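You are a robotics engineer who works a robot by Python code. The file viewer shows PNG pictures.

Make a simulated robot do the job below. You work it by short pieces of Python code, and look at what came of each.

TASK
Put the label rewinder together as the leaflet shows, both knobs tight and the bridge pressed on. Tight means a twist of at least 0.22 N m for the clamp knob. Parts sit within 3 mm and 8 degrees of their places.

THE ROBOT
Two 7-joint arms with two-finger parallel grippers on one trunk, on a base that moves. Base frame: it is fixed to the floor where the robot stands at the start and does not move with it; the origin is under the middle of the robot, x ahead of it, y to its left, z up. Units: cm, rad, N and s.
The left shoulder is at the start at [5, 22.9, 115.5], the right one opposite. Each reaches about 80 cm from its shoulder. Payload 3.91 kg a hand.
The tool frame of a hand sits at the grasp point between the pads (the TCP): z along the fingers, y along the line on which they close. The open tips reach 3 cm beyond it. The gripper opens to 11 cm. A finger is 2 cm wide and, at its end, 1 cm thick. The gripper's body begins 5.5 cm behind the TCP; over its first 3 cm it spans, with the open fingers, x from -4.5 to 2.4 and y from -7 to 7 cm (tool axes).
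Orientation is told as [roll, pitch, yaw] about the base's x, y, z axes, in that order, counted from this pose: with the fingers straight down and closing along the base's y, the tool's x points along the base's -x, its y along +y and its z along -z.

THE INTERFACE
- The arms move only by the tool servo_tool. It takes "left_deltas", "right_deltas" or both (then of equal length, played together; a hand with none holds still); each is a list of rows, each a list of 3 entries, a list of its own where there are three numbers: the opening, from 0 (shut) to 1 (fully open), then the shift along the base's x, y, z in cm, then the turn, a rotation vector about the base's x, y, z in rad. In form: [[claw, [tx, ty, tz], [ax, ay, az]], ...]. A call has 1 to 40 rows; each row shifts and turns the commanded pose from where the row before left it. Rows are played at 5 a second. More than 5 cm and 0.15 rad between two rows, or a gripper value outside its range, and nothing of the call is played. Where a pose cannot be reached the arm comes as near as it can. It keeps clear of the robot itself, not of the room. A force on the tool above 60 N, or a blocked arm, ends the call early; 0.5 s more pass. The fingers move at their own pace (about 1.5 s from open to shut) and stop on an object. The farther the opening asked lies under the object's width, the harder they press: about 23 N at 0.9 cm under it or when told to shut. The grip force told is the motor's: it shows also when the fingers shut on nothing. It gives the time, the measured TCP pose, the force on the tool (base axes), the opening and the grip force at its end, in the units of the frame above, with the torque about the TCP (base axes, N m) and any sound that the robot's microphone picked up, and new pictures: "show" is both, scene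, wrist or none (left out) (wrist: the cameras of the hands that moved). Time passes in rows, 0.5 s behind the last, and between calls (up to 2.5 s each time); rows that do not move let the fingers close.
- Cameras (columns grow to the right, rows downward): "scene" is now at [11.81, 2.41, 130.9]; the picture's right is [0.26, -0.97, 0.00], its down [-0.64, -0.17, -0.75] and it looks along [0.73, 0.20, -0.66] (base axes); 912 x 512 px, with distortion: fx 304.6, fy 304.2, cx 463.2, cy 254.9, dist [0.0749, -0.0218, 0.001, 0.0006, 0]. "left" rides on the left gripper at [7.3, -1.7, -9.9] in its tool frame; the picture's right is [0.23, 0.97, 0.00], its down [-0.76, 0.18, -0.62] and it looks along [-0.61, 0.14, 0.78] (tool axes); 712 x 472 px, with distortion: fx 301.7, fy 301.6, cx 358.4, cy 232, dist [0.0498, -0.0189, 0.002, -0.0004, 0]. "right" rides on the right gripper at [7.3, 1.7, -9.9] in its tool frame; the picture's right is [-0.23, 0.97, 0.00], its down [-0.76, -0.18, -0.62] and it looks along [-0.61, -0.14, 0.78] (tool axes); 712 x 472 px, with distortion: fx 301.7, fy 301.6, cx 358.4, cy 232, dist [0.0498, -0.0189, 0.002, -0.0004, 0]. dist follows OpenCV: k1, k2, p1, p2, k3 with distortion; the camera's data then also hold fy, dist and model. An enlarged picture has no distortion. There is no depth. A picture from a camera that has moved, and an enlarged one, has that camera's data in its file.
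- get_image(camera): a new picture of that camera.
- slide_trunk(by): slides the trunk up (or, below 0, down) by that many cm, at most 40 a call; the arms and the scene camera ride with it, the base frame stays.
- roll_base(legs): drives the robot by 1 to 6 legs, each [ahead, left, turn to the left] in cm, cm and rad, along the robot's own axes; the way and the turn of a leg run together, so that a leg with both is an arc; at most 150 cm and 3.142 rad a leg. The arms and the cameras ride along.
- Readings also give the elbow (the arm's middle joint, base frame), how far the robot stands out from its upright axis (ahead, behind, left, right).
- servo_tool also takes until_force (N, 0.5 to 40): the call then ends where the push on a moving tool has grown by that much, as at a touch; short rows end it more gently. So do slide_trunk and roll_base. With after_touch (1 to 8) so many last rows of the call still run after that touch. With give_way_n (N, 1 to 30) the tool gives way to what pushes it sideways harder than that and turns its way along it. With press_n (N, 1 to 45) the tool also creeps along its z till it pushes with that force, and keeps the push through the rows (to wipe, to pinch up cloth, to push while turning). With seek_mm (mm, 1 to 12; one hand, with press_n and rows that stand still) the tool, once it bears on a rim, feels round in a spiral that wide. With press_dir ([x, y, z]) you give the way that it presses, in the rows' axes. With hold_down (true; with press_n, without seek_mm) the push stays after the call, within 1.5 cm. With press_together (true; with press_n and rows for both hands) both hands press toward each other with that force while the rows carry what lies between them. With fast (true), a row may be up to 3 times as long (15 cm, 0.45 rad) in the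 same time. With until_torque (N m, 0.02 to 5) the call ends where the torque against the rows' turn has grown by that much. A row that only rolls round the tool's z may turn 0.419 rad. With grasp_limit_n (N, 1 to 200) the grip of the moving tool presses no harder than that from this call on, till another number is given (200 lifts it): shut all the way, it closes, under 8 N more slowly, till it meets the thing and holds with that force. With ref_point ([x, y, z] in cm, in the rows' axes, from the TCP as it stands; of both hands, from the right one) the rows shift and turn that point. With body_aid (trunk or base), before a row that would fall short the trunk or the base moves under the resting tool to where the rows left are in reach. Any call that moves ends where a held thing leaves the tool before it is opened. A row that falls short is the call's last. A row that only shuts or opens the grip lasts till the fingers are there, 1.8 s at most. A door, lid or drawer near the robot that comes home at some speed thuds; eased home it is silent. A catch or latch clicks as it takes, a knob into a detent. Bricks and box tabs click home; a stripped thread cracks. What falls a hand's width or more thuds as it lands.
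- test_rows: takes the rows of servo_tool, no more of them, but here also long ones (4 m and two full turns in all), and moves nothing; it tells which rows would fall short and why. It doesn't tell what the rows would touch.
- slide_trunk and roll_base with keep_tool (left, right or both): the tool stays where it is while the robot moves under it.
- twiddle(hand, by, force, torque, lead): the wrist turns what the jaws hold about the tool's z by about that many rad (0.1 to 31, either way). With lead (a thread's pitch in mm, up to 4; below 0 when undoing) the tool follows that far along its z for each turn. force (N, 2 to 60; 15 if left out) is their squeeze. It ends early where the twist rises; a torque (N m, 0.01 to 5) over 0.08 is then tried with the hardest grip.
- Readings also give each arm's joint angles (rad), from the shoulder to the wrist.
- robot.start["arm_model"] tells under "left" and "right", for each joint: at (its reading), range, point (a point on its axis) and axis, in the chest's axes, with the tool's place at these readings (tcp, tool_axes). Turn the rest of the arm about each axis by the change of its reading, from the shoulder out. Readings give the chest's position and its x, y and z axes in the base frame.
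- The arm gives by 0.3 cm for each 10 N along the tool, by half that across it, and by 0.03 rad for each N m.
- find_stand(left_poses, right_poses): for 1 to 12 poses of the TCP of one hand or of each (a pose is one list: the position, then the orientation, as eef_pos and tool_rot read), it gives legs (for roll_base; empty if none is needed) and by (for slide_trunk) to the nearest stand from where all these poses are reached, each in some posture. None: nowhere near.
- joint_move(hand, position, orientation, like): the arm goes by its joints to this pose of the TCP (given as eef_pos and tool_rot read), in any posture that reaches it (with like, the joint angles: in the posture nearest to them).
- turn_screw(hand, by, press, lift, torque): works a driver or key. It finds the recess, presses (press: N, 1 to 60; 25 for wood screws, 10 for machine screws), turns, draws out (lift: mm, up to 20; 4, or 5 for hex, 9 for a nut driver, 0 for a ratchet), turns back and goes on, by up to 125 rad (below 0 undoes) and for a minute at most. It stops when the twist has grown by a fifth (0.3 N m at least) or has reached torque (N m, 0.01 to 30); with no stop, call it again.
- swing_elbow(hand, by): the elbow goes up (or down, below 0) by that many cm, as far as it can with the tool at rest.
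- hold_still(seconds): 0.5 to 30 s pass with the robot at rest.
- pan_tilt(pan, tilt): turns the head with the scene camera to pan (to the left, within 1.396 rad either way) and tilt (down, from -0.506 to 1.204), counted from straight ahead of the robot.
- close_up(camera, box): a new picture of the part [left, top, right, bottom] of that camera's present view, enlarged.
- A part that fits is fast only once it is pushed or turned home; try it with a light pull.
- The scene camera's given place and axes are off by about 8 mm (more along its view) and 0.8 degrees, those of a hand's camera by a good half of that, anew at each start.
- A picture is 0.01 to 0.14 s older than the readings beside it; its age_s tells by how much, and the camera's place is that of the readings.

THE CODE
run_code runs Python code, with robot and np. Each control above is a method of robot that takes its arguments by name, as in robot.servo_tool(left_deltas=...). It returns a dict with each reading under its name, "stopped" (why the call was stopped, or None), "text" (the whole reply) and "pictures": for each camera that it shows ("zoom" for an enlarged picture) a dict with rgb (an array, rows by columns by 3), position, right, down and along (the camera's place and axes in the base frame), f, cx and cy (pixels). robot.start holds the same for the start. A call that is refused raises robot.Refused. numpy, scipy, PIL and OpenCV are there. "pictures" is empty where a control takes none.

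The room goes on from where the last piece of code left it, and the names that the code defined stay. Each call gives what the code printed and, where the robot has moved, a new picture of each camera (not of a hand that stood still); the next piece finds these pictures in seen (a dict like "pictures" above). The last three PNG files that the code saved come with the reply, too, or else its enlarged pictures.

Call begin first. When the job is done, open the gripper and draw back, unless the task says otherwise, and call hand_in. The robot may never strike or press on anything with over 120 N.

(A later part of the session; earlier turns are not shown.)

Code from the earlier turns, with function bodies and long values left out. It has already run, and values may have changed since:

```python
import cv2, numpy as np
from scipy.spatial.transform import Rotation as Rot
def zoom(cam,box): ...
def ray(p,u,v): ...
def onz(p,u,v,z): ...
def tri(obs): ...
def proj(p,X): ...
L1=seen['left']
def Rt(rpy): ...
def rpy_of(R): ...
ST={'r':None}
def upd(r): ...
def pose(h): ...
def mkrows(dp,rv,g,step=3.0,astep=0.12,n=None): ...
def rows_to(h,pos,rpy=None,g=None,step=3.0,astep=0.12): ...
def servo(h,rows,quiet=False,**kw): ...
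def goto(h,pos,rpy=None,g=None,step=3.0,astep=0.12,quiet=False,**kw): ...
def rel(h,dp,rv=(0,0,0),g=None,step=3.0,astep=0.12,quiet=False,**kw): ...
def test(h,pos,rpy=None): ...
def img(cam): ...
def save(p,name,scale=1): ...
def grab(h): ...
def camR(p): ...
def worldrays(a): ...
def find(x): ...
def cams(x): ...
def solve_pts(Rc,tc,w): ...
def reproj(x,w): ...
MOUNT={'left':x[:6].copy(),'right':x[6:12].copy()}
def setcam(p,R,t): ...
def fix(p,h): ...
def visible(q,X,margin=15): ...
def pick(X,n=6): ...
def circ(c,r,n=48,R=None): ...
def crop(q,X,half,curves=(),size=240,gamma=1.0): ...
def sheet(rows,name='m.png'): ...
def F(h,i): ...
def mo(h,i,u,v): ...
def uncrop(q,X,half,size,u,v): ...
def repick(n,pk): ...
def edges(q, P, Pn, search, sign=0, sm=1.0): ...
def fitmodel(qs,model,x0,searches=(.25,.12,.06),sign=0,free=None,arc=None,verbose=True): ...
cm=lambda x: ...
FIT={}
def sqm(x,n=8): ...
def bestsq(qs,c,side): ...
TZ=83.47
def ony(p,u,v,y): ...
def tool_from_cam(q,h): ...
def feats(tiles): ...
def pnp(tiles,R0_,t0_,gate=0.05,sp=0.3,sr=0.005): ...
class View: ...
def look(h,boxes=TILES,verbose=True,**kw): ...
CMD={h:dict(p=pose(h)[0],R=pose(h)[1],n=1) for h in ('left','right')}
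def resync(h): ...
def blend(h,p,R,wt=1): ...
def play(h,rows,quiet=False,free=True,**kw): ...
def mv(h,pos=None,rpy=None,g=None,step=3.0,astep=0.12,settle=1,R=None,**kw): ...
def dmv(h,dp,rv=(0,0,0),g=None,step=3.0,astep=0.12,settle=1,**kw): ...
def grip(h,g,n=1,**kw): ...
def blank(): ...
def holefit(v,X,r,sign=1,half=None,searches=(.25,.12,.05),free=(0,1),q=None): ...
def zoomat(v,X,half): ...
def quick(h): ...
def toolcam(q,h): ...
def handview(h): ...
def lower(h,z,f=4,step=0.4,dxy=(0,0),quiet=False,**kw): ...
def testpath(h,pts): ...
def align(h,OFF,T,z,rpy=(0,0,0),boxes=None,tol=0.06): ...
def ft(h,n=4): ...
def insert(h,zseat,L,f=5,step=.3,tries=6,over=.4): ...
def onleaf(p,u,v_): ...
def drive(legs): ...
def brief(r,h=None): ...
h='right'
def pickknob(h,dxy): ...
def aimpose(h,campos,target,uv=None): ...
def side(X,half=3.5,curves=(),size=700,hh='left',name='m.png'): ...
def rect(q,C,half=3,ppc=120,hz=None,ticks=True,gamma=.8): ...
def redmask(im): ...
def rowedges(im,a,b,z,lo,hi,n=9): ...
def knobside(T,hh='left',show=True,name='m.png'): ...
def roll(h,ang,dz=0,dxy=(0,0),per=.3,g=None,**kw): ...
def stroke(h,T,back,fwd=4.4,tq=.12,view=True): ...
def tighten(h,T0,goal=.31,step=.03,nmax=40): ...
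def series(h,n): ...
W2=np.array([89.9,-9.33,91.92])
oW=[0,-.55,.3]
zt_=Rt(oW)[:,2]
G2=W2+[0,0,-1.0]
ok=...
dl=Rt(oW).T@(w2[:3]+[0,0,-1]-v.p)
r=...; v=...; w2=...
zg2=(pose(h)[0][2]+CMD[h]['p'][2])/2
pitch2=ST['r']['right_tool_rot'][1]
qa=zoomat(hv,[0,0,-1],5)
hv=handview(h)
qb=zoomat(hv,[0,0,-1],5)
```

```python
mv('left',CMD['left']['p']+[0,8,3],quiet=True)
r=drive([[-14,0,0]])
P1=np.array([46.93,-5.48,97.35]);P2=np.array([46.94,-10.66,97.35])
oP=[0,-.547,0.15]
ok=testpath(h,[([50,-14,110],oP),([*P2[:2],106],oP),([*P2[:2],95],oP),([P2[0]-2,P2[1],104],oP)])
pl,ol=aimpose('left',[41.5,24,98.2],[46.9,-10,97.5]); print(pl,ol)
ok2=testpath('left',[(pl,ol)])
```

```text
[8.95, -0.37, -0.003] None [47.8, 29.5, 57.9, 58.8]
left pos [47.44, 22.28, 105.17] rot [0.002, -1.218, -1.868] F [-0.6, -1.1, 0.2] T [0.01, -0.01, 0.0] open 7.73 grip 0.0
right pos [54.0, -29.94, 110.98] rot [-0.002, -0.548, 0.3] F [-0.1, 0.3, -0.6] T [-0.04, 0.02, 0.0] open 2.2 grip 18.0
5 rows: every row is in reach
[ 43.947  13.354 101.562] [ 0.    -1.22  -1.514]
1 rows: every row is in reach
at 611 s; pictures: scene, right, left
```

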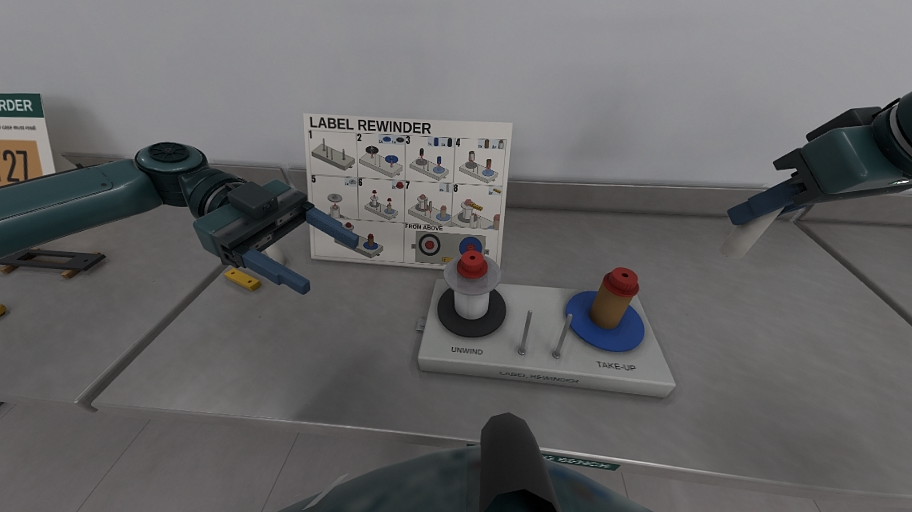

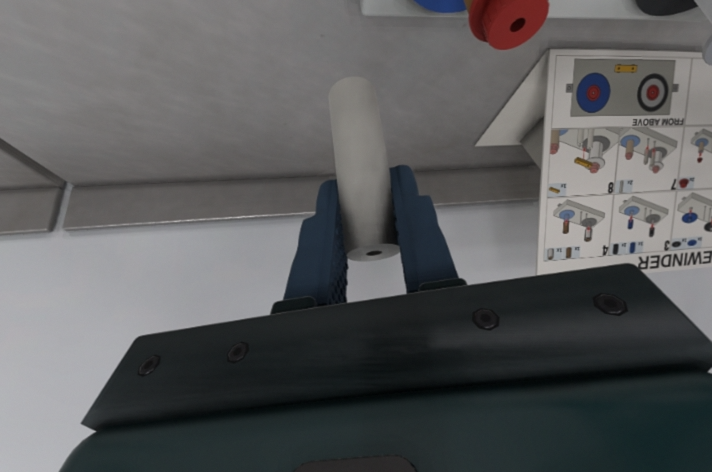

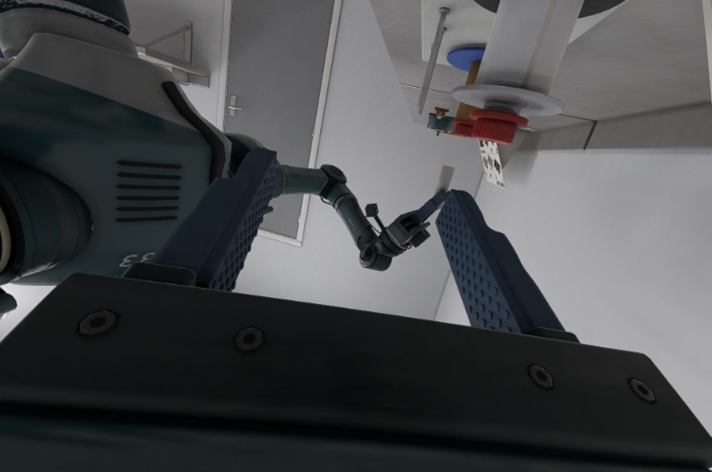

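```python
mv('left',pl,ol,step=1.5,quiet=True)
mv(h,[50,-14,110],oP,quiet=True); mv(h,[P2[0]+.1,P2[1],107],oP,quiet=True); mv(h,[P2[0]+.1,P2[1],105.3],oP,step=.6)
def twoviews(T,half=2.5,hz=3.0,cams=('left','right'),name='m.png',dz=0.5):
    out=[]
    for c in cams:
        sv=quick(c); C=np.array(T)+[0,0,dz]; q=zoomat(sv,C,max(half,hz)*1.15); out.append(rect(q,C,half,hz=hz))
    save(np.hstack([o[0] for o in out]),name); return out
o=twoviews(P2); print([x[3] for x in o])
```

```text
right pos [47.07, -10.61, 105.37] rot [-0.002, -0.551, 0.147] F [0.3, -0.2, -0.9] T [0.01, -0.02, -0.02] open 2.2 grip 18.5
[array([-0.988, -0.156,  0.   ]), array([ 0.027, -1.   ,  0.   ])]
at 617 s; pictures: scene, right, left, m.png
```

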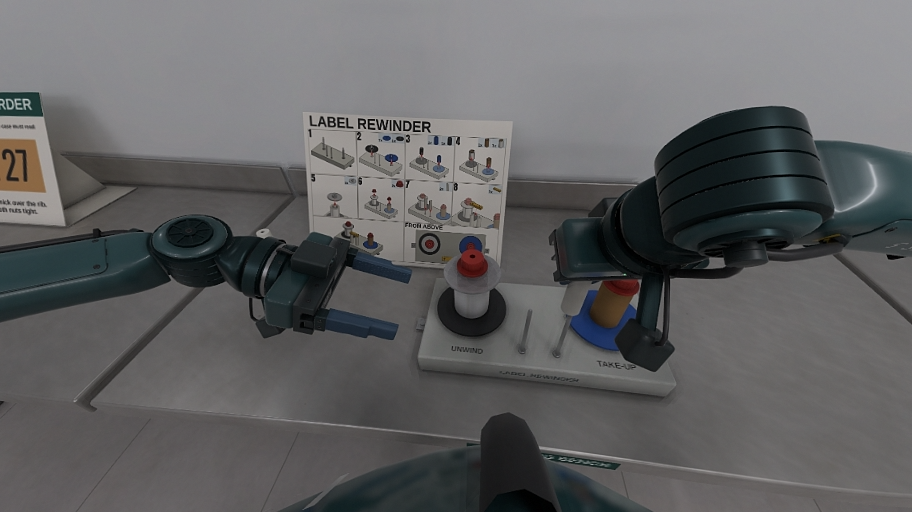

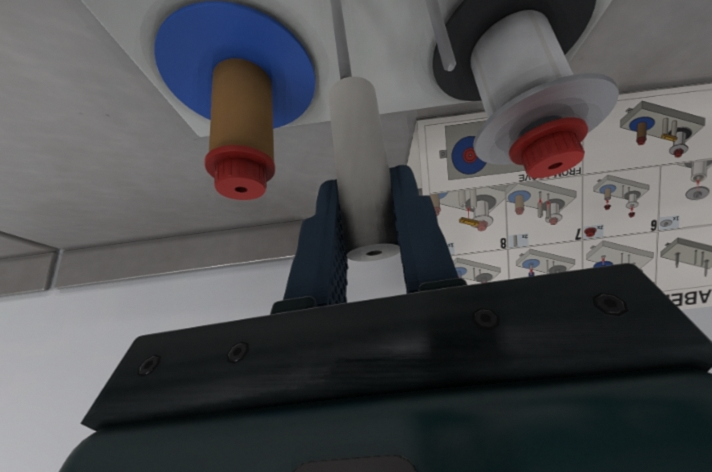

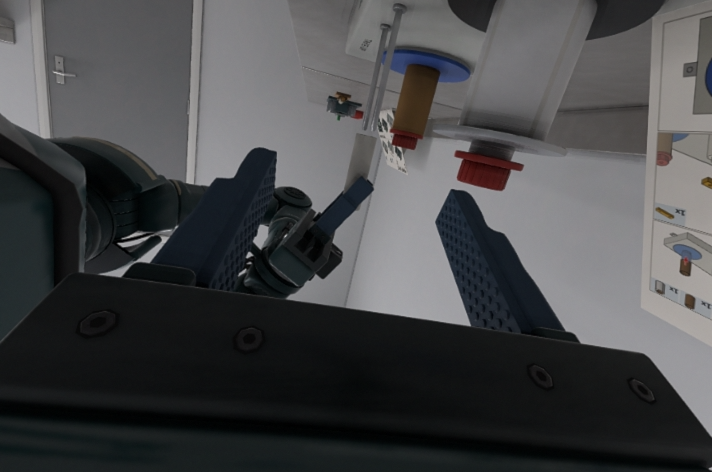

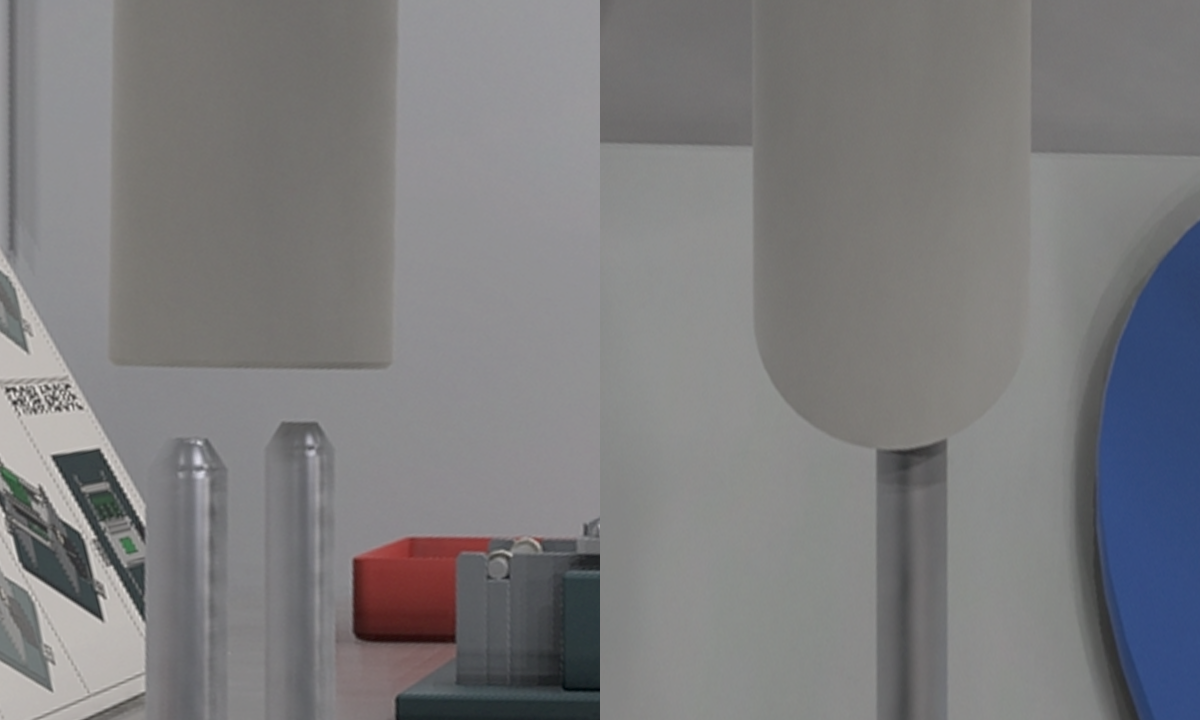

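```python
def rollerfit(o,zs=(.6,2.6),pinz=(-1.5,-2.0,-2.5),pc=None):
    res=[]
    for k,(im,a,b,u) in enumerate(o):
        c0=0 if pc is None else pc[k]
        pin=np.median([rowedges(im,a,b,z,(c0-.45,c0-.12),(c0+.12,c0+.45),n=21).mean() for z in pinz])
        ee=[rowedges(im,a,b,z,(c0-1.45,c0-.85),(c0+.85,c0+1.45),n=31) for z in zs]; rc=[e.mean() for e in ee]
        tilt=(rc[1]-rc[0])/(zs[1]-zs[0]); foot=rc[0]-tilt*(zs[0]-0)
        print('  view',k,'pin %.3f foot %.3f tilt %.3f'%(pin,foot,tilt),'widths',[round(e[1]-e[0],2) for e in ee]); res.append((u[:2],pin-foot,tilt))
    d=np.linalg.solve([r[0] for r in res],[r[1] for r in res]); t=np.linalg.solve([r[0] for r in res],[r[2] for r in res]); print('  move',d,'lean (top toward)',t); return d,t
dmv(h,[-.28,-.185,0],rv=Rot.from_euler('z',.15).apply([0,.014,0]))
o=twoviews(P2); d,t=rollerfit(o,pc=(0,.1))
```

```text
right pos [46.77, -10.76, 105.3] rot [-0.001, -0.533, 0.146] F [1.0, 0.4, -0.6] T [0.01, 0.04, -0.01] open 2.2 grip 18.4
  view 0 pin -0.067 foot 0.014 tilt -0.002 widths [np.float64(2.36), np.float64(2.37)]
  view 1 pin -0.033 foot -0.057 tilt -0.002 widths [np.float64(2.37), np.float64(2.37)]
  move [ 0.085 -0.021] lean (top toward) [0.002 0.002]
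at 617 s; pictures: scene, m.png
```

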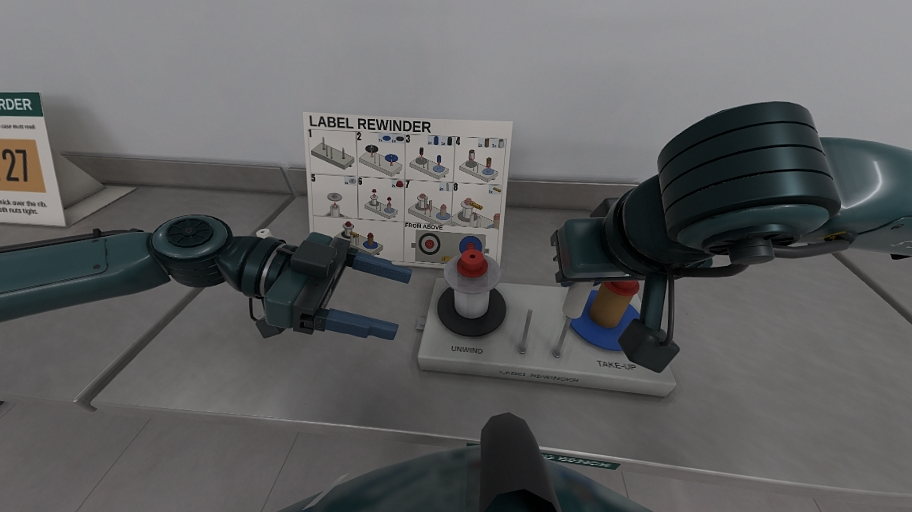

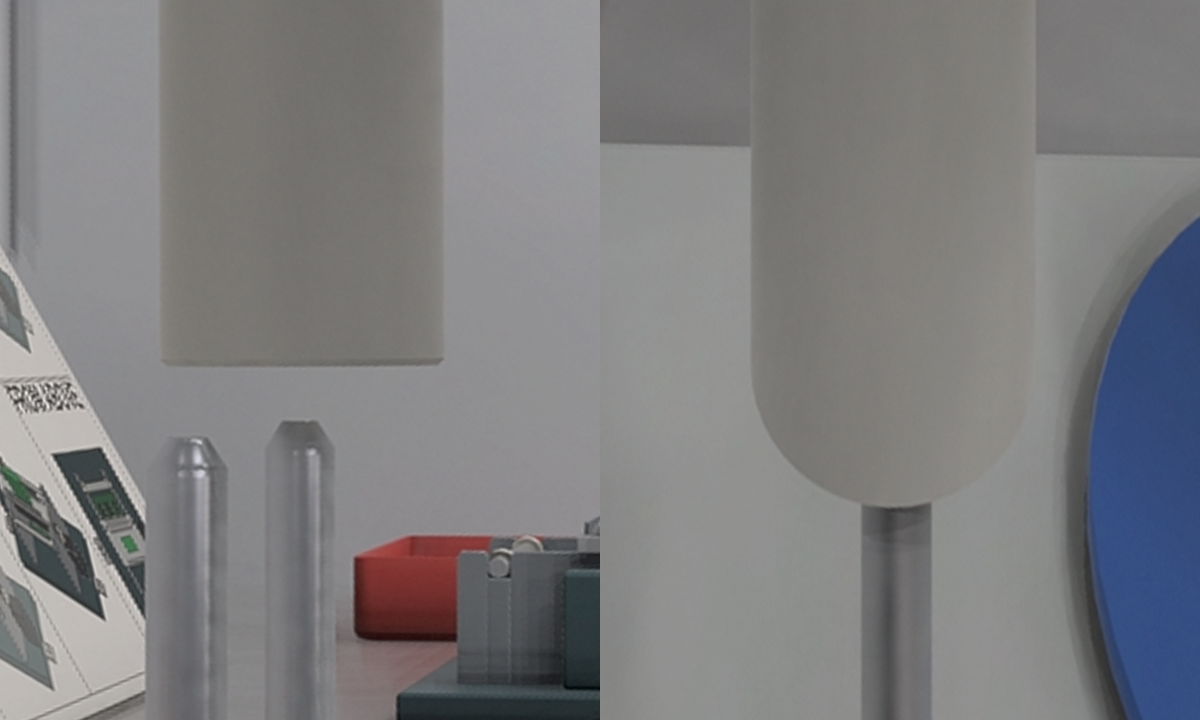

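```python
lower(h,105.0,dxy=(.01,-.025),quiet=True,step=.15)
ok=insert(h,87.75+(zg2-TZ),.07,f=4,step=.25)
```

```text
right pos [46.66, -10.77, 95.21] rot [-0.002, -0.533, 0.146] F [-0.2, -0.1, -0.6] T [0.01, 0.02, 0.01] open 2.2 grip 17.6
  >> stopped in row 1 (right hand): the force on the tool changed by as much as was asked; the commanded pose now lies on the row's line, as far along as the tool got
seated at 95.21
at 628 s; pictures: scene, right
```

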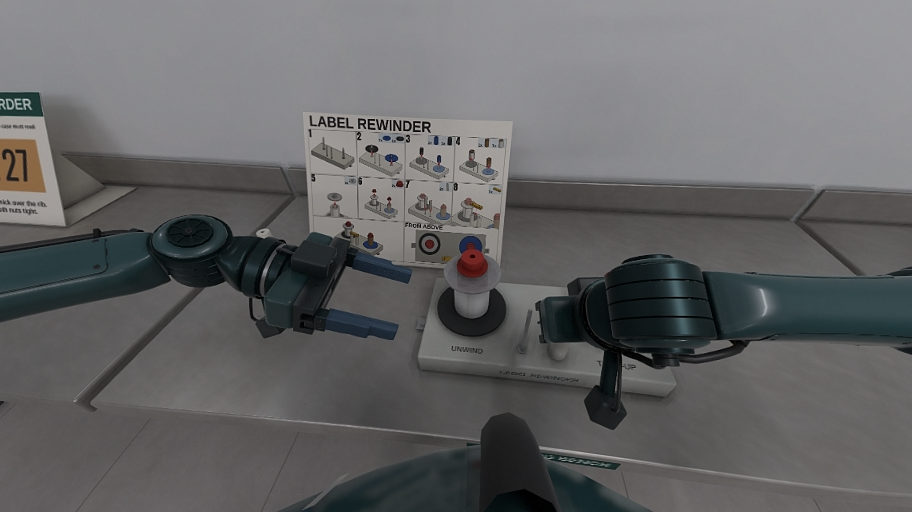

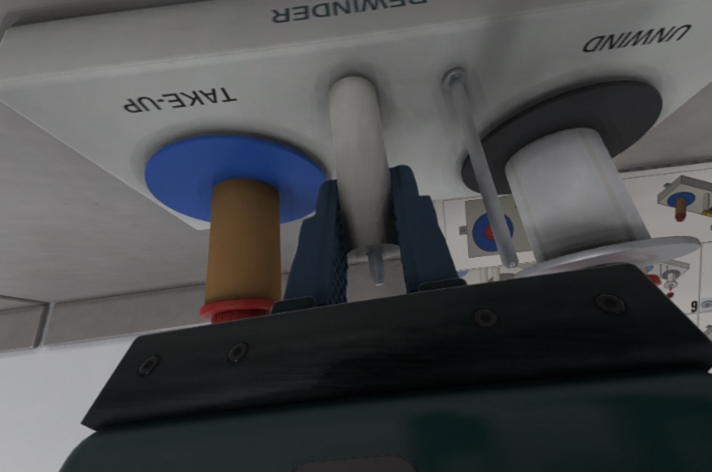

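```python
grip(h,.31,n=2,quiet=True,grasp_limit_n=200)
dmv(h,-Rt(oP)[:,2]*5+[0,0,3],step=1.2,quiet=True); mv(h,[44,-24,108],[0,-.8,.7],g=.7,quiet=True)
pr,orr=aimpose('right',[41,-38,98.2],[46.9,-6,97.5]); print(pr,orr)
if testpath('right',[(pr+[0,-2,5],orr),(pr,orr)]):
    mv('right',pr+[0,-2,5],orr,quiet=True); mv('right',pr,orr,quiet=True)
h='left'; W1=np.array([66.17,46.14,91.85])
if testpath(h,[([46,24,108],[0,-.6,-.8]),([60,44,104],[0,0,0]),([*W1[:2],96],[0,0,0]),([*W1[:2],90.9],[0,0,0])]):
    mv(h,[46,24,108],[0,-.6,-.8],quiet=True); mv(h,[60,44,104],[0,0,0],g=.4,quiet=True); v=look(h)
    if v.n>30: blend(h,v.p,v.Rt,3)
    mv(h,[*W1[:2],100],quiet=True); mv(h,[*W1[:2],96.2],step=1.5)
    v=quick(h); w1,q=holefit(v,W1,.33,free=(0,1,3),half=2.5); print('hole-tcp',w1[:3]-v.p)
    sheet([[crop(q,w1[:3],2.5,[cm(w1)],size=400)]])
```

```text
(cmd resync: off by [ 0.22 11.92 -5.01] [-0.103  0.229 -0.514] )
[ 43.634 -26.383 101.834] [ 0.    -1.207  1.465]
4 rows: right hand would fall short: row 1, 2, 3, 4 (row 1: joint 4 at its end (1 is at the shoulder); short by 5.5 cm and 0.454 rad; another posture of the arm reaches the last pose; with body_aid the robot looks for a place from which the rows are in reach)
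6 rows: every row is in reach
look left n 58 tcp [ 59.963  43.898 104.117] rpy [ 0.001  0.005 -0.   ] tcp-read [-0.107 -0.202  0.017] cam-raw [-0.013 -0.082  0.071] sd [0.069 0.026 0.039]
left pos [66.25, 46.02, 96.25] rot [0.004, 0.003, 0.0] F [0.4, -0.3, 0.5] T [-0.01, 0.01, -0.06] open 4.42 grip 0.1
   fit [66.084 46.203 91.85   0.332] mad 0.000 n 48
hole-tcp [-0.079  0.183 -4.263]
at 639 s; pictures: scene, right, left, m.png
```

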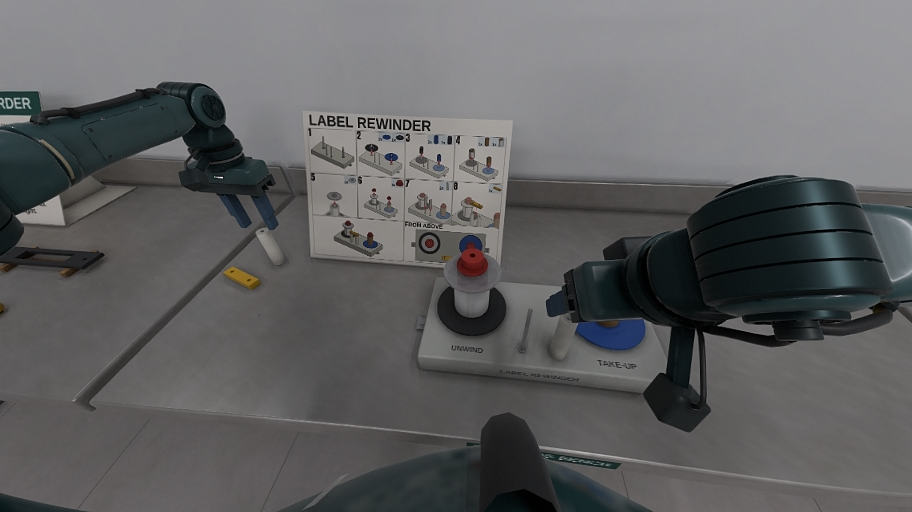

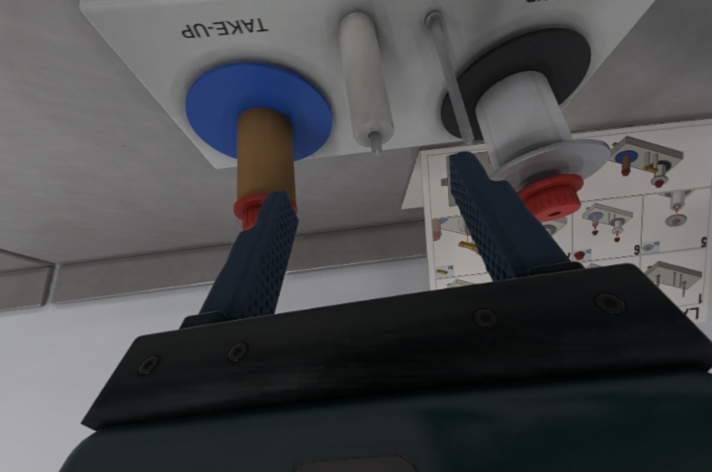

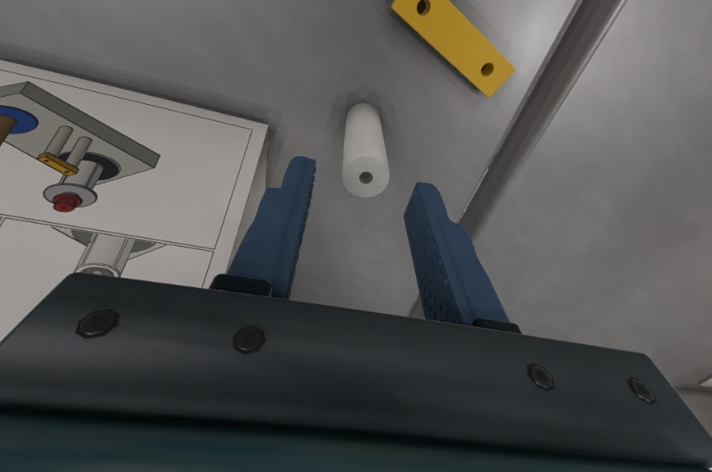

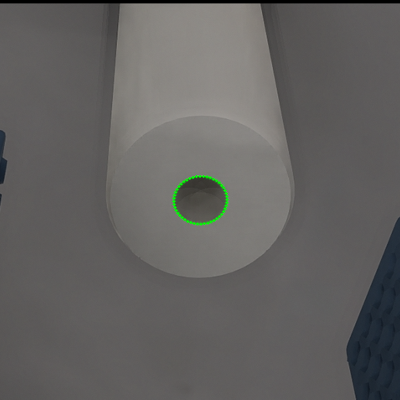

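```python
print(ST['r']['text'])
resync('right')
testpath('right',[([47,-12,108],[0,-.3,.15]),([54,-25,110],[0,-.2,.3]),([56,-38,110],[0,-.4,.8])])
```

```text
time_s: 638.7
left_eef_pos: [66.25, 46.02, 96.25]
left_tool_rot: [0.004, 0.003, 0.0]
left_wrist_force: [0.4, -0.3, 0.5]
left_ft_torque: [-0.01, 0.01, -0.06]
left_opening: 4.42
left_grip_force: 0.1
left_joint angles: [1.637, 0.852, -1.71, 0.871, 1.66, -1.531, 0.016]
left_elbow: [36.11, 44.45, 116.34]
right_eef_pos: [44.25, -12.08, 103.0]
right_tool_rot: [0.006, -0.552, 0.178]
right_wrist_force: [-0.5, 0.8, 0.0]
right_ft_torque: [0.04, -0.03, 0.01]
right_opening: 7.71
right_grip_force: 0.0
right_joint angles: [1.543, 0.768, -1.353, 2.51, -1.976, 1.676, -1.644]
right_elbow: [38.18, -43.59, 115.03]
left joints allow a turn about the tool's z of: [2.967, -2.967]
trunk travel left (down, up): [-37.2, 13.1]
robot x, y, heading: [9.44, -0.31, -0.001]
stands out: [61.4, 29.5, 52.2, 49.4]
chest position: [9.23, -0.35, 114.92]
chest axes: [[1.0, -0.0031, 0.0], [0.0031, 1.0, 0.0], [0.0, 0.0, 1.0]]
head pan, tilt: [0.098, 0.719]
stops so far: 1
4 rows: right hand would fall short: row 4 (row 4: joint 7 at its end (1 is at the shoulder); short by 6.3 cm and 0.262 rad; another posture of the arm reaches the last pose; with body_aid the robot looks for a place from which the rows are in reach)
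at 639 s; pictures: scene
```

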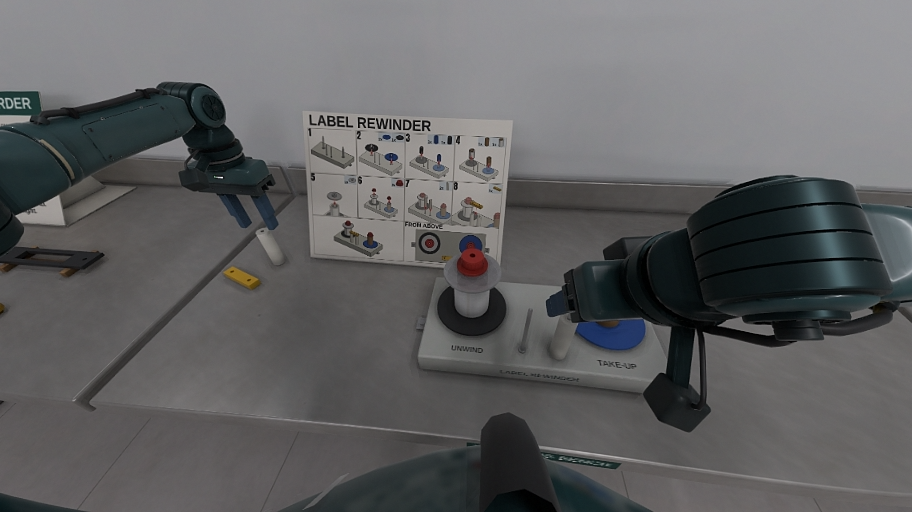

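```python
r=upd(robot.hold_still(seconds=0.5)); brief(r); resync('right')
r=dmv('right',[1.0,0,2.0],rv=[0,.06,0],step=.8); print(CMD['right']['p'],rpy_of(CMD['right']['R']),r['right_joint angles'])
testpath('right',[([48,-12,108],[0,-.25,.1]),([52,-24,110],[0,0,0]),([50,-40,110],[0,0,0])])
```

```text
left pos [66.25, 46.02, 96.26] rot [0.004, 0.003, -0.001] F [0.2, 0.6, 0.6] T [-0.01, 0.01, -0.04] open 4.42 grip 0.0
right pos [44.24, -12.08, 102.98] rot [0.006, -0.552, 0.178] F [-0.8, 0.2, 0.3] T [-0.02, -0.01, 0.01] open 7.71 grip 0.0
right pos [45.22, -11.86, 104.88] rot [0.022, -0.495, 0.171] F [0.1, 0.2, -0.2] T [0.0, -0.01, -0.03] open 7.71 grip 0.1
[ 45.23 -11.97 104.93] [ 0.02  -0.494  0.171] [1.583, 0.766, -1.293, 2.428, -1.841, 1.677, -1.709]
4 rows: every row is in reach
at 640 s; pictures: scene, right
```

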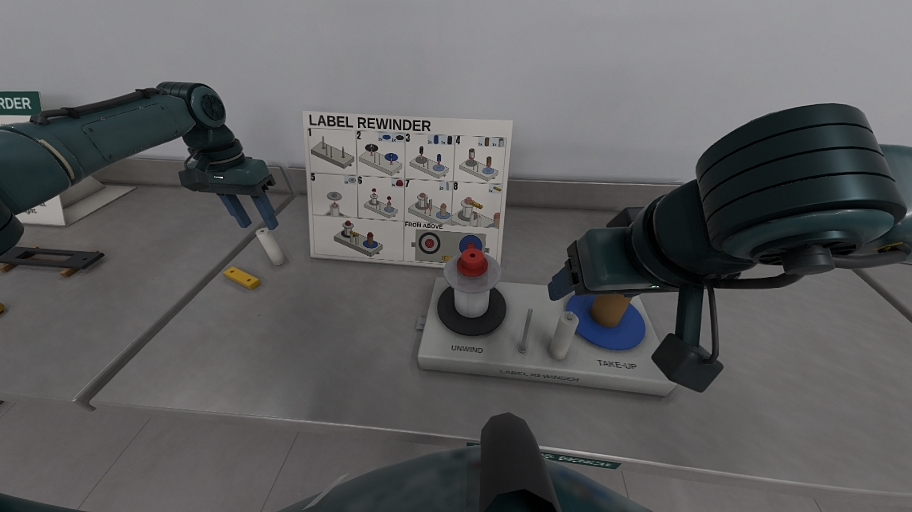

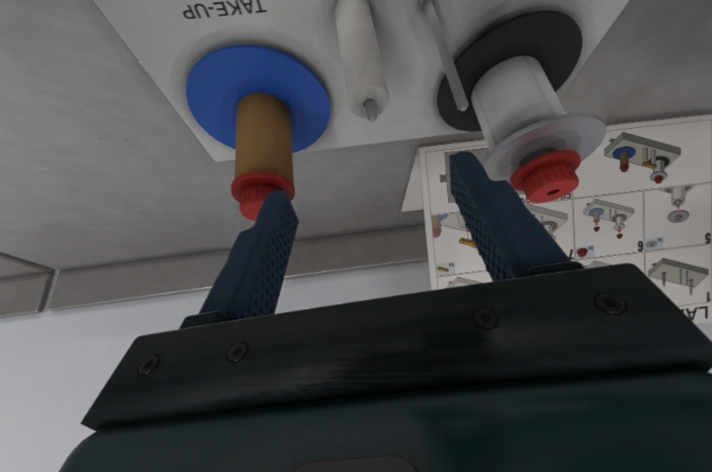

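```python
mv('right',[48,-12,108],[0,-.25,.1],quiet=True); mv('right',[52,-24,110],[0,0,0],quiet=True); mv('right',[50,-40,110],[0,0,0])
h='left'
v=quick(h); w1,q=holefit(v,W1,.33,free=(0,1,3),half=2.5); dd=w1[:3]-v.p; print('hole-tcp',dd)
if np.linalg.norm(dd[:2])<.4 and abs(w1[3]-.33)<.03:
    lower(h,95.4,dxy=(dd[0]+.07,dd[1]+.03),f=3,quiet=True)
    r=lower(h,90.9,f=3,step=.6)
    if not r['stopped']:
        grip(h,0,n=3,grasp_limit_n=18); zg=(pose(h)[0][2]+CMD[h]['p'][2])/2; zt=91.86-zg
        dmv(h,[0,0,6],step=1.5)
        hv=handview(h); xo,q=holefit(hv,[-.07,-.03,zt],.33,free=(0,1,3),half=2.5); print(zg)
        sheet([[crop(q,xo[:3],2.5,[cm(xo)],size=400)]])
        oQ=[0,0,-np.pi/2]
        testpath(h,[([62,42,108],[0,0,-.3]),([50,20,110],[0,0,-1.0]),([*P1[:2],110],oQ),([*P1[:2],95],oQ)])
```

```text
right pos [49.99, -39.99, 109.98] rot [-0.001, 0.003, 0.005] F [-0.3, -0.9, -0.1] T [0.0, 0.01, 0.0] open 7.71 grip 0.0
   fit [66.088 46.203 91.85   0.333] mad 0.000 n 48
hole-tcp [-0.073  0.183 -4.27 ]
left pos [66.22, 46.38, 90.79] rot [0.004, 0.003, -0.001] F [0.1, 1.1, 0.2] T [-0.02, 0.01, -0.02] open 4.42 grip 0.1
left pos [66.23, 46.36, 90.77] rot [0.002, 0.003, -0.001] F [0.3, -0.1, -0.3] T [0.0, 0.0, -0.02] open 2.34 grip 16.6
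left pos [66.07, 46.43, 96.86] rot [0.002, 0.003, -0.001] F [0.1, 0.2, -0.2] T [0.01, 0.0, 0.0] open 2.34 grip 17.0
   fit [-0.121 -0.028  1.025  0.327] mad 0.001 n 37
90.83500000000001
6 rows: every row is in reach
at 651 s; pictures: scene, right, left, m.png
```

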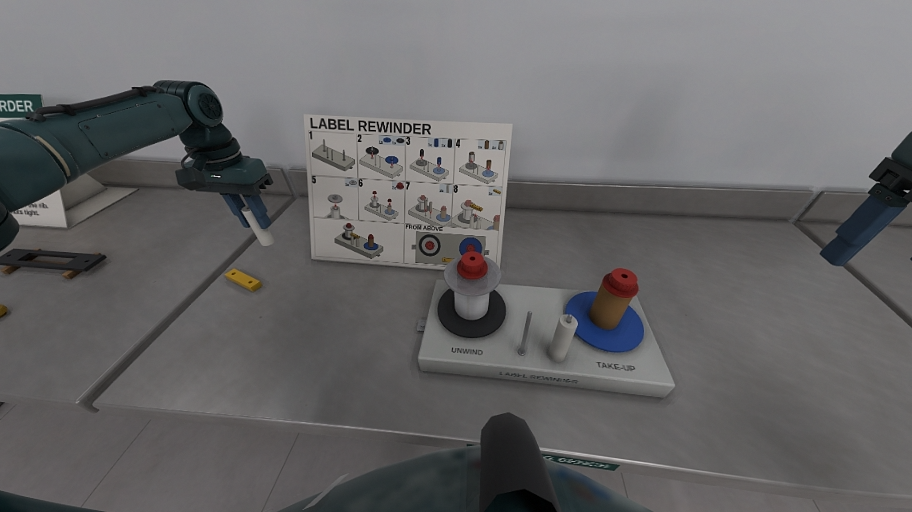

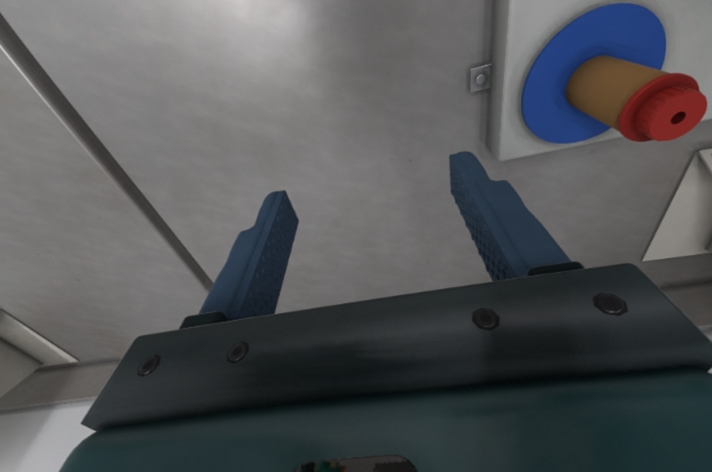

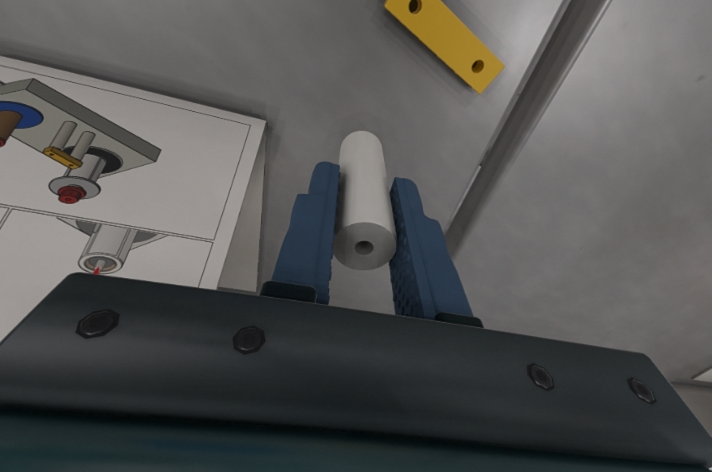

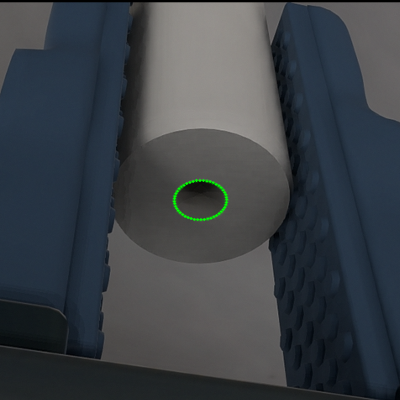

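```python
OFF=np.array([-.07,-.01,zt]); tg=P1[:2]-(Rot.from_euler('z',-np.pi/2).apply(OFF))[:2]
mv(h,[62,42,108],[0,0,-.3],quiet=True); mv(h,[50,20,110],[0,0,-1.0],quiet=True); mv(h,[*tg,110],oQ,quiet=True); mv(h,[*tg,105.25],oQ,step=1.2)
def quick(c):
    v=View(); v.h=c; f=img(c); f=fix(f,c) if c in MOUNT else f
    v.R,v.t,v.n=camR(f),np.array(f['position']),0; v.full=f; v.raw=f
    if c in MOUNT: v.p,v.Rt=tool_from_cam(f,c); v.read=pose(c)
    return v
o=twoviews(P1,hz=4.0,cams=('left','scene')); print([x[3] for x in o])
```

```text
left pos [46.97, -5.54, 105.14] rot [-0.004, 0.0, -1.576] F [0.0, 0.4, -0.8] T [0.03, -0.01, 0.01] open 2.34 grip 16.9
[array([-0.969, -0.248,  0.   ]), array([-0.229, -0.974,  0.   ])]
at 659 s; pictures: scene, left, m.png
```

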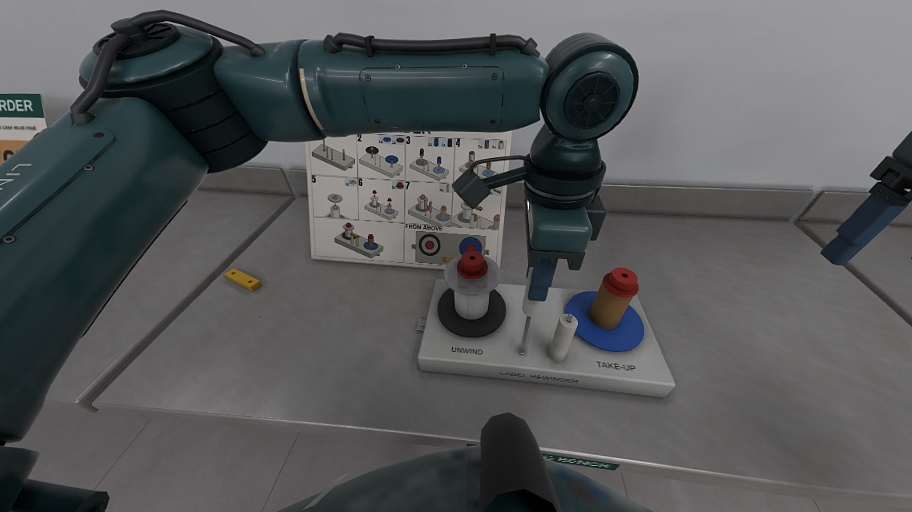

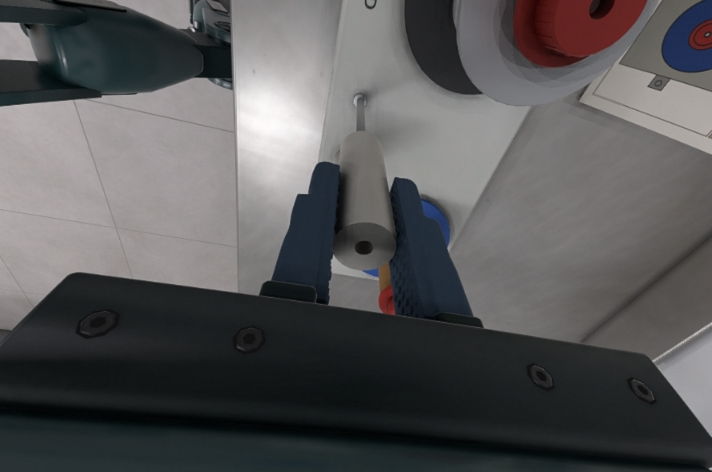

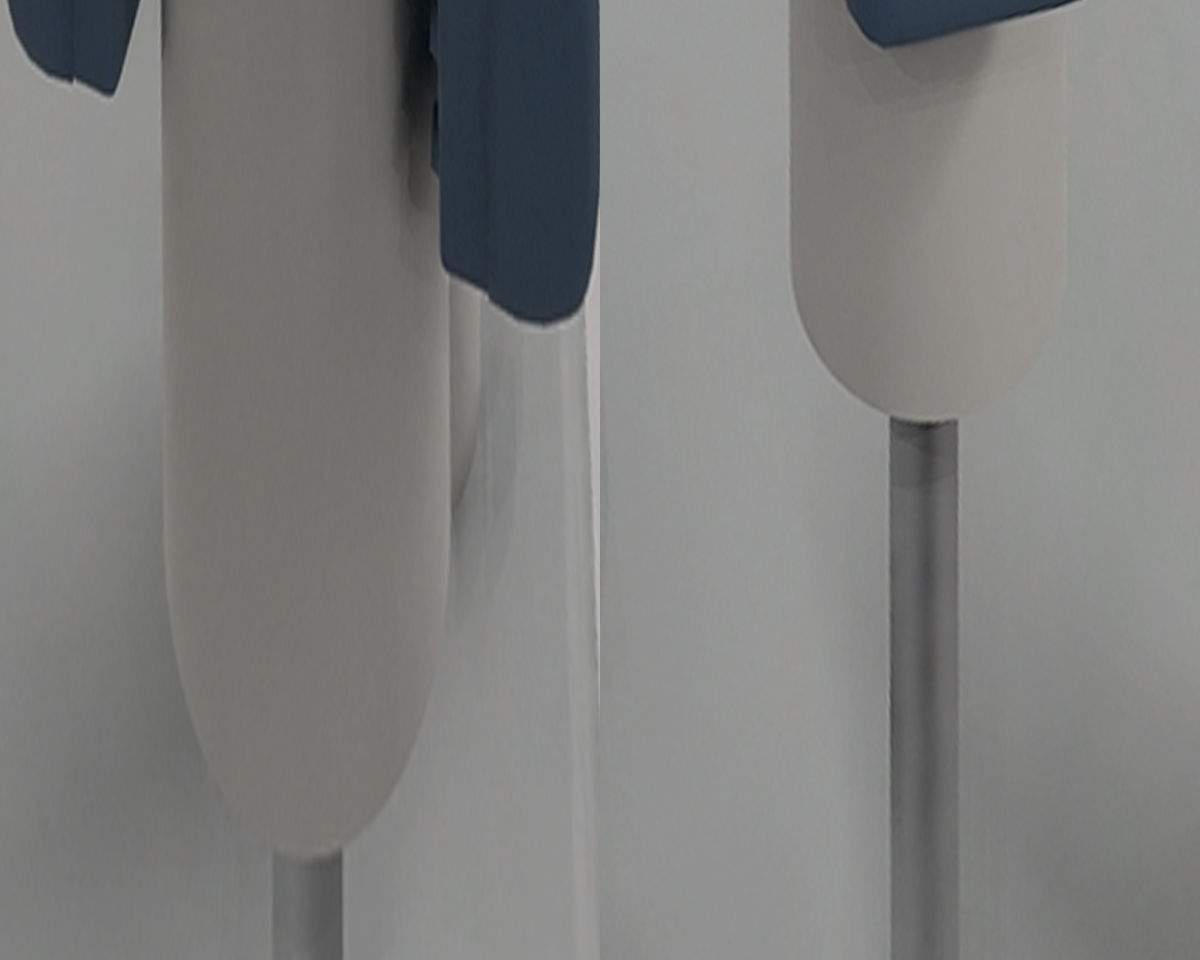

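```python
lower(h,104.95,dxy=(-.01,.04),quiet=True,step=.15)
ok=insert(h,87.77+(zg-TZ),.07,f=4,step=.26)
```

```text
left pos [47.0, -5.54, 95.17] rot [-0.004, 0.0, -1.576] F [-0.6, 0.0, 0.2] T [-0.01, 0.02, 0.0] open 2.34 grip 16.3
  >> stopped in row 40 (left hand): the force on the tool changed by as much as was asked; the commanded pose now lies on the row's line, as far along as the tool got
seated at 95.17
at 668 s; pictures: scene, left
```

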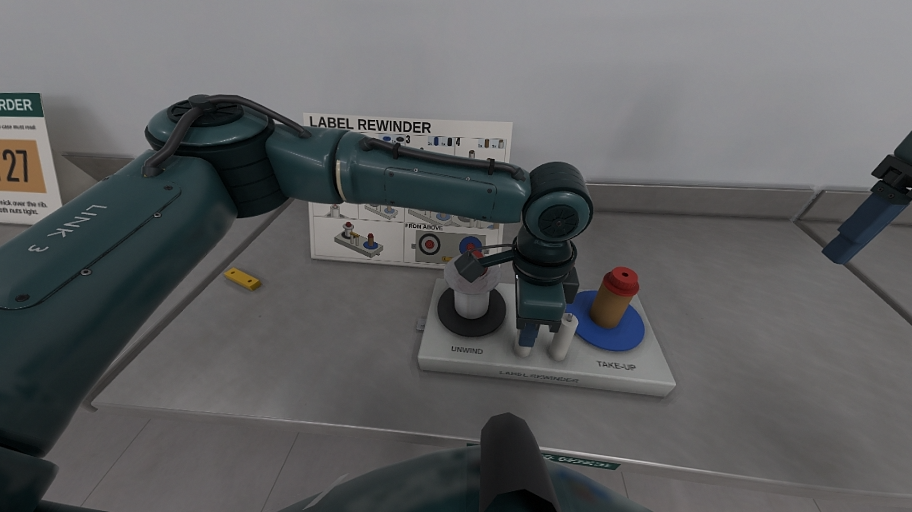

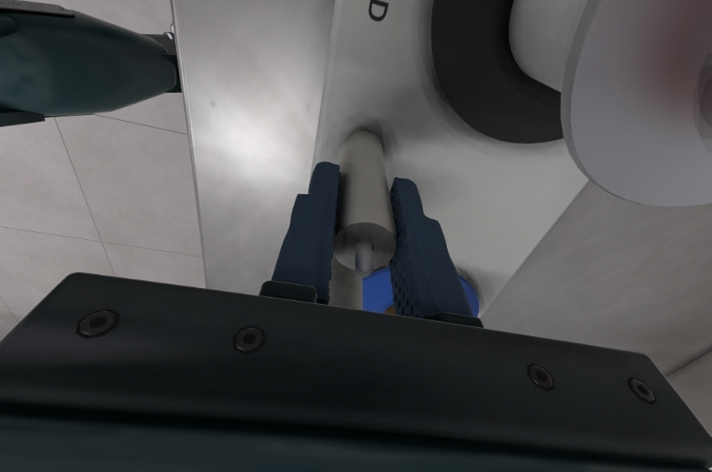

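```python
grip(h,.32,n=2,quiet=True,grasp_limit_n=200)
mv(h,[*P1[:2],106],quiet=True,step=1.5); mv(h,[49,20,108],[0,0,-1.0],quiet=True); mv(h,[57,46,102],[0,0,-.3],g=.45,quiet=True)
v=look(h)
if v.n>30: blend(h,v.p,v.Rt,3)
print(onz(L1,403,222,84.75),onz(L1,425,237,84.75))
b1,q1=holefit(v,FIT['bh1'],.32,free=(0,1,3),half=1.5)
q=zoomat(v,[60.8,49.8,84.75],5.5); save(q,'m.png'); qB=q; vB=v
```

```text
look left n 14 tcp [ 57.184  45.838 101.998] rpy [-0.005 -0.002 -0.301] tcp-read [ 0.134 -0.282  0.128] cam-raw [ 0.12  -0.175 -0.02 ] sd [0.096 0.072 0.083]
[59.018 47.587 84.75 ] [61.53  52.946 84.75 ]
   fit [59.291 47.75  84.749  0.354] mad 0.004 n 48
at 676 s; pictures: scene, left, m.png
```

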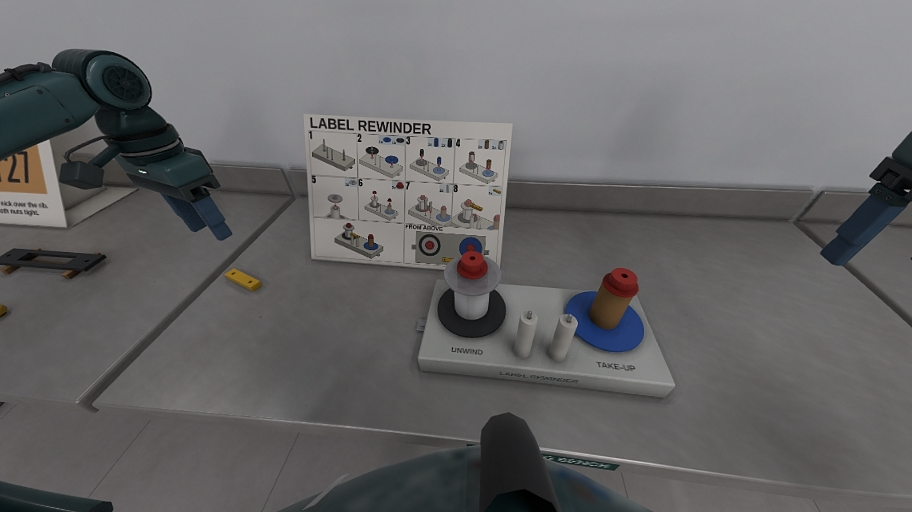

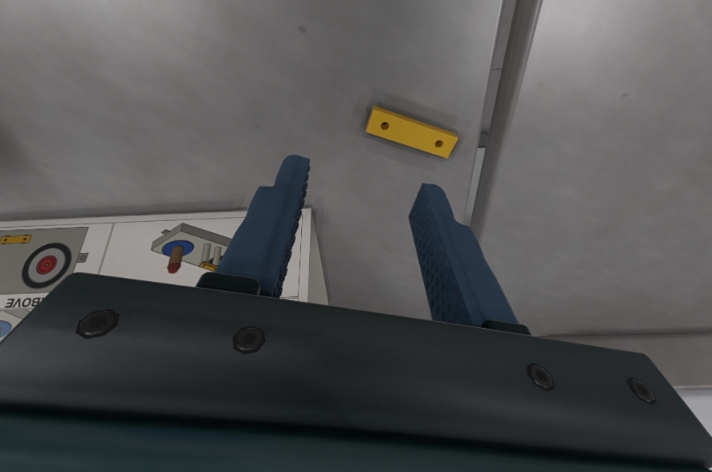

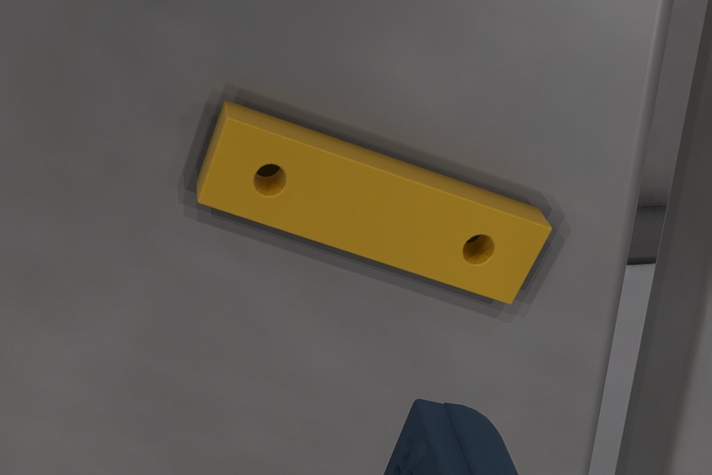

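```python
b1=fitmodel([qB],cm,[*onz(qB,270,180,84.75),.35],free=[0,1,3],searches=(.1,.05)); b2=fitmodel([qB],cm,[*onz(qB,479,249,84.75),.35],free=[0,1,3],searches=(.1,.05))
cs=np.array([onz(qB,u_,v_,84.75) for u_,v_ in [(228,118),(551,228),(511,304),(198,203)]]); print('size',np.linalg.norm(cs-np.roll(cs,1,0),axis=1))
BC=(b1[:3]+b2[:3])/2; dB=b2[:2]-b1[:2]; aB=np.arctan2(dB[1],dB[0]); print(BC,np.linalg.norm(dB),aB)
PM=(P1+P2)/2
for yw in (aB-np.pi,aB):
    ok=testpath(h,[([*BC[:2],96],[0,0,yw]),([*BC[:2],86.6],[0,0,yw]),([*BC[:2],100],[0,0,yw]),([50,22,106],[0,0,(yw+oQ[2])/2]),([*PM[:2],106],oQ),([*PM[:2],98.5],oQ)])
    if ok: break
if ok:
    mv(h,[*BC[:2],96],[0,0,yw],g=.38,quiet=True); mv(h,[*BC[:2],89.5],step=1.5)
    zrel=84.75-(pose(h)[0][2]+CMD[h]['p'][2])/2
    hv=handview(h); q=zoomat(hv,[0,0,zrel],4.2)
    e1=fitmodel([q],cm,[-2.65,-.03,zrel,.35],free=[0,1,3],searches=(.3,.12,.05)); e2_=fitmodel([q],cm,[2.55,-.03,zrel,.35],free=[0,1,3],searches=(.3,.12,.05))
    sheet([[crop(q,[0,0,zrel],4.2,[cm(e1)[::3],cm(e2_)[::3]],size=600)]])
```

```text
fit [59.285 47.745 84.75   0.353] mad 0.005 n 48
   fit [61.233 52.545 84.75   0.353] mad 0.004 n 48
size [1.963 7.874 1.952 7.915]
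[60.259 50.145 84.75 ] 5.180600669643237 1.1852056391987196
13 rows: every row is in reach
left pos [60.3, 50.21, 89.32] rot [-0.002, -0.006, -1.951] F [0.8, 0.2, -0.1] T [-0.02, -0.02, 0.01] open 4.15 grip 0.1
   fit [-2.718 -0.062 -4.65   0.357] mad 0.004 n 48
   fit [ 2.41  -0.095 -4.65   0.354] mad 0.003 n 48
at 681 s; pictures: scene, left, m.png
```

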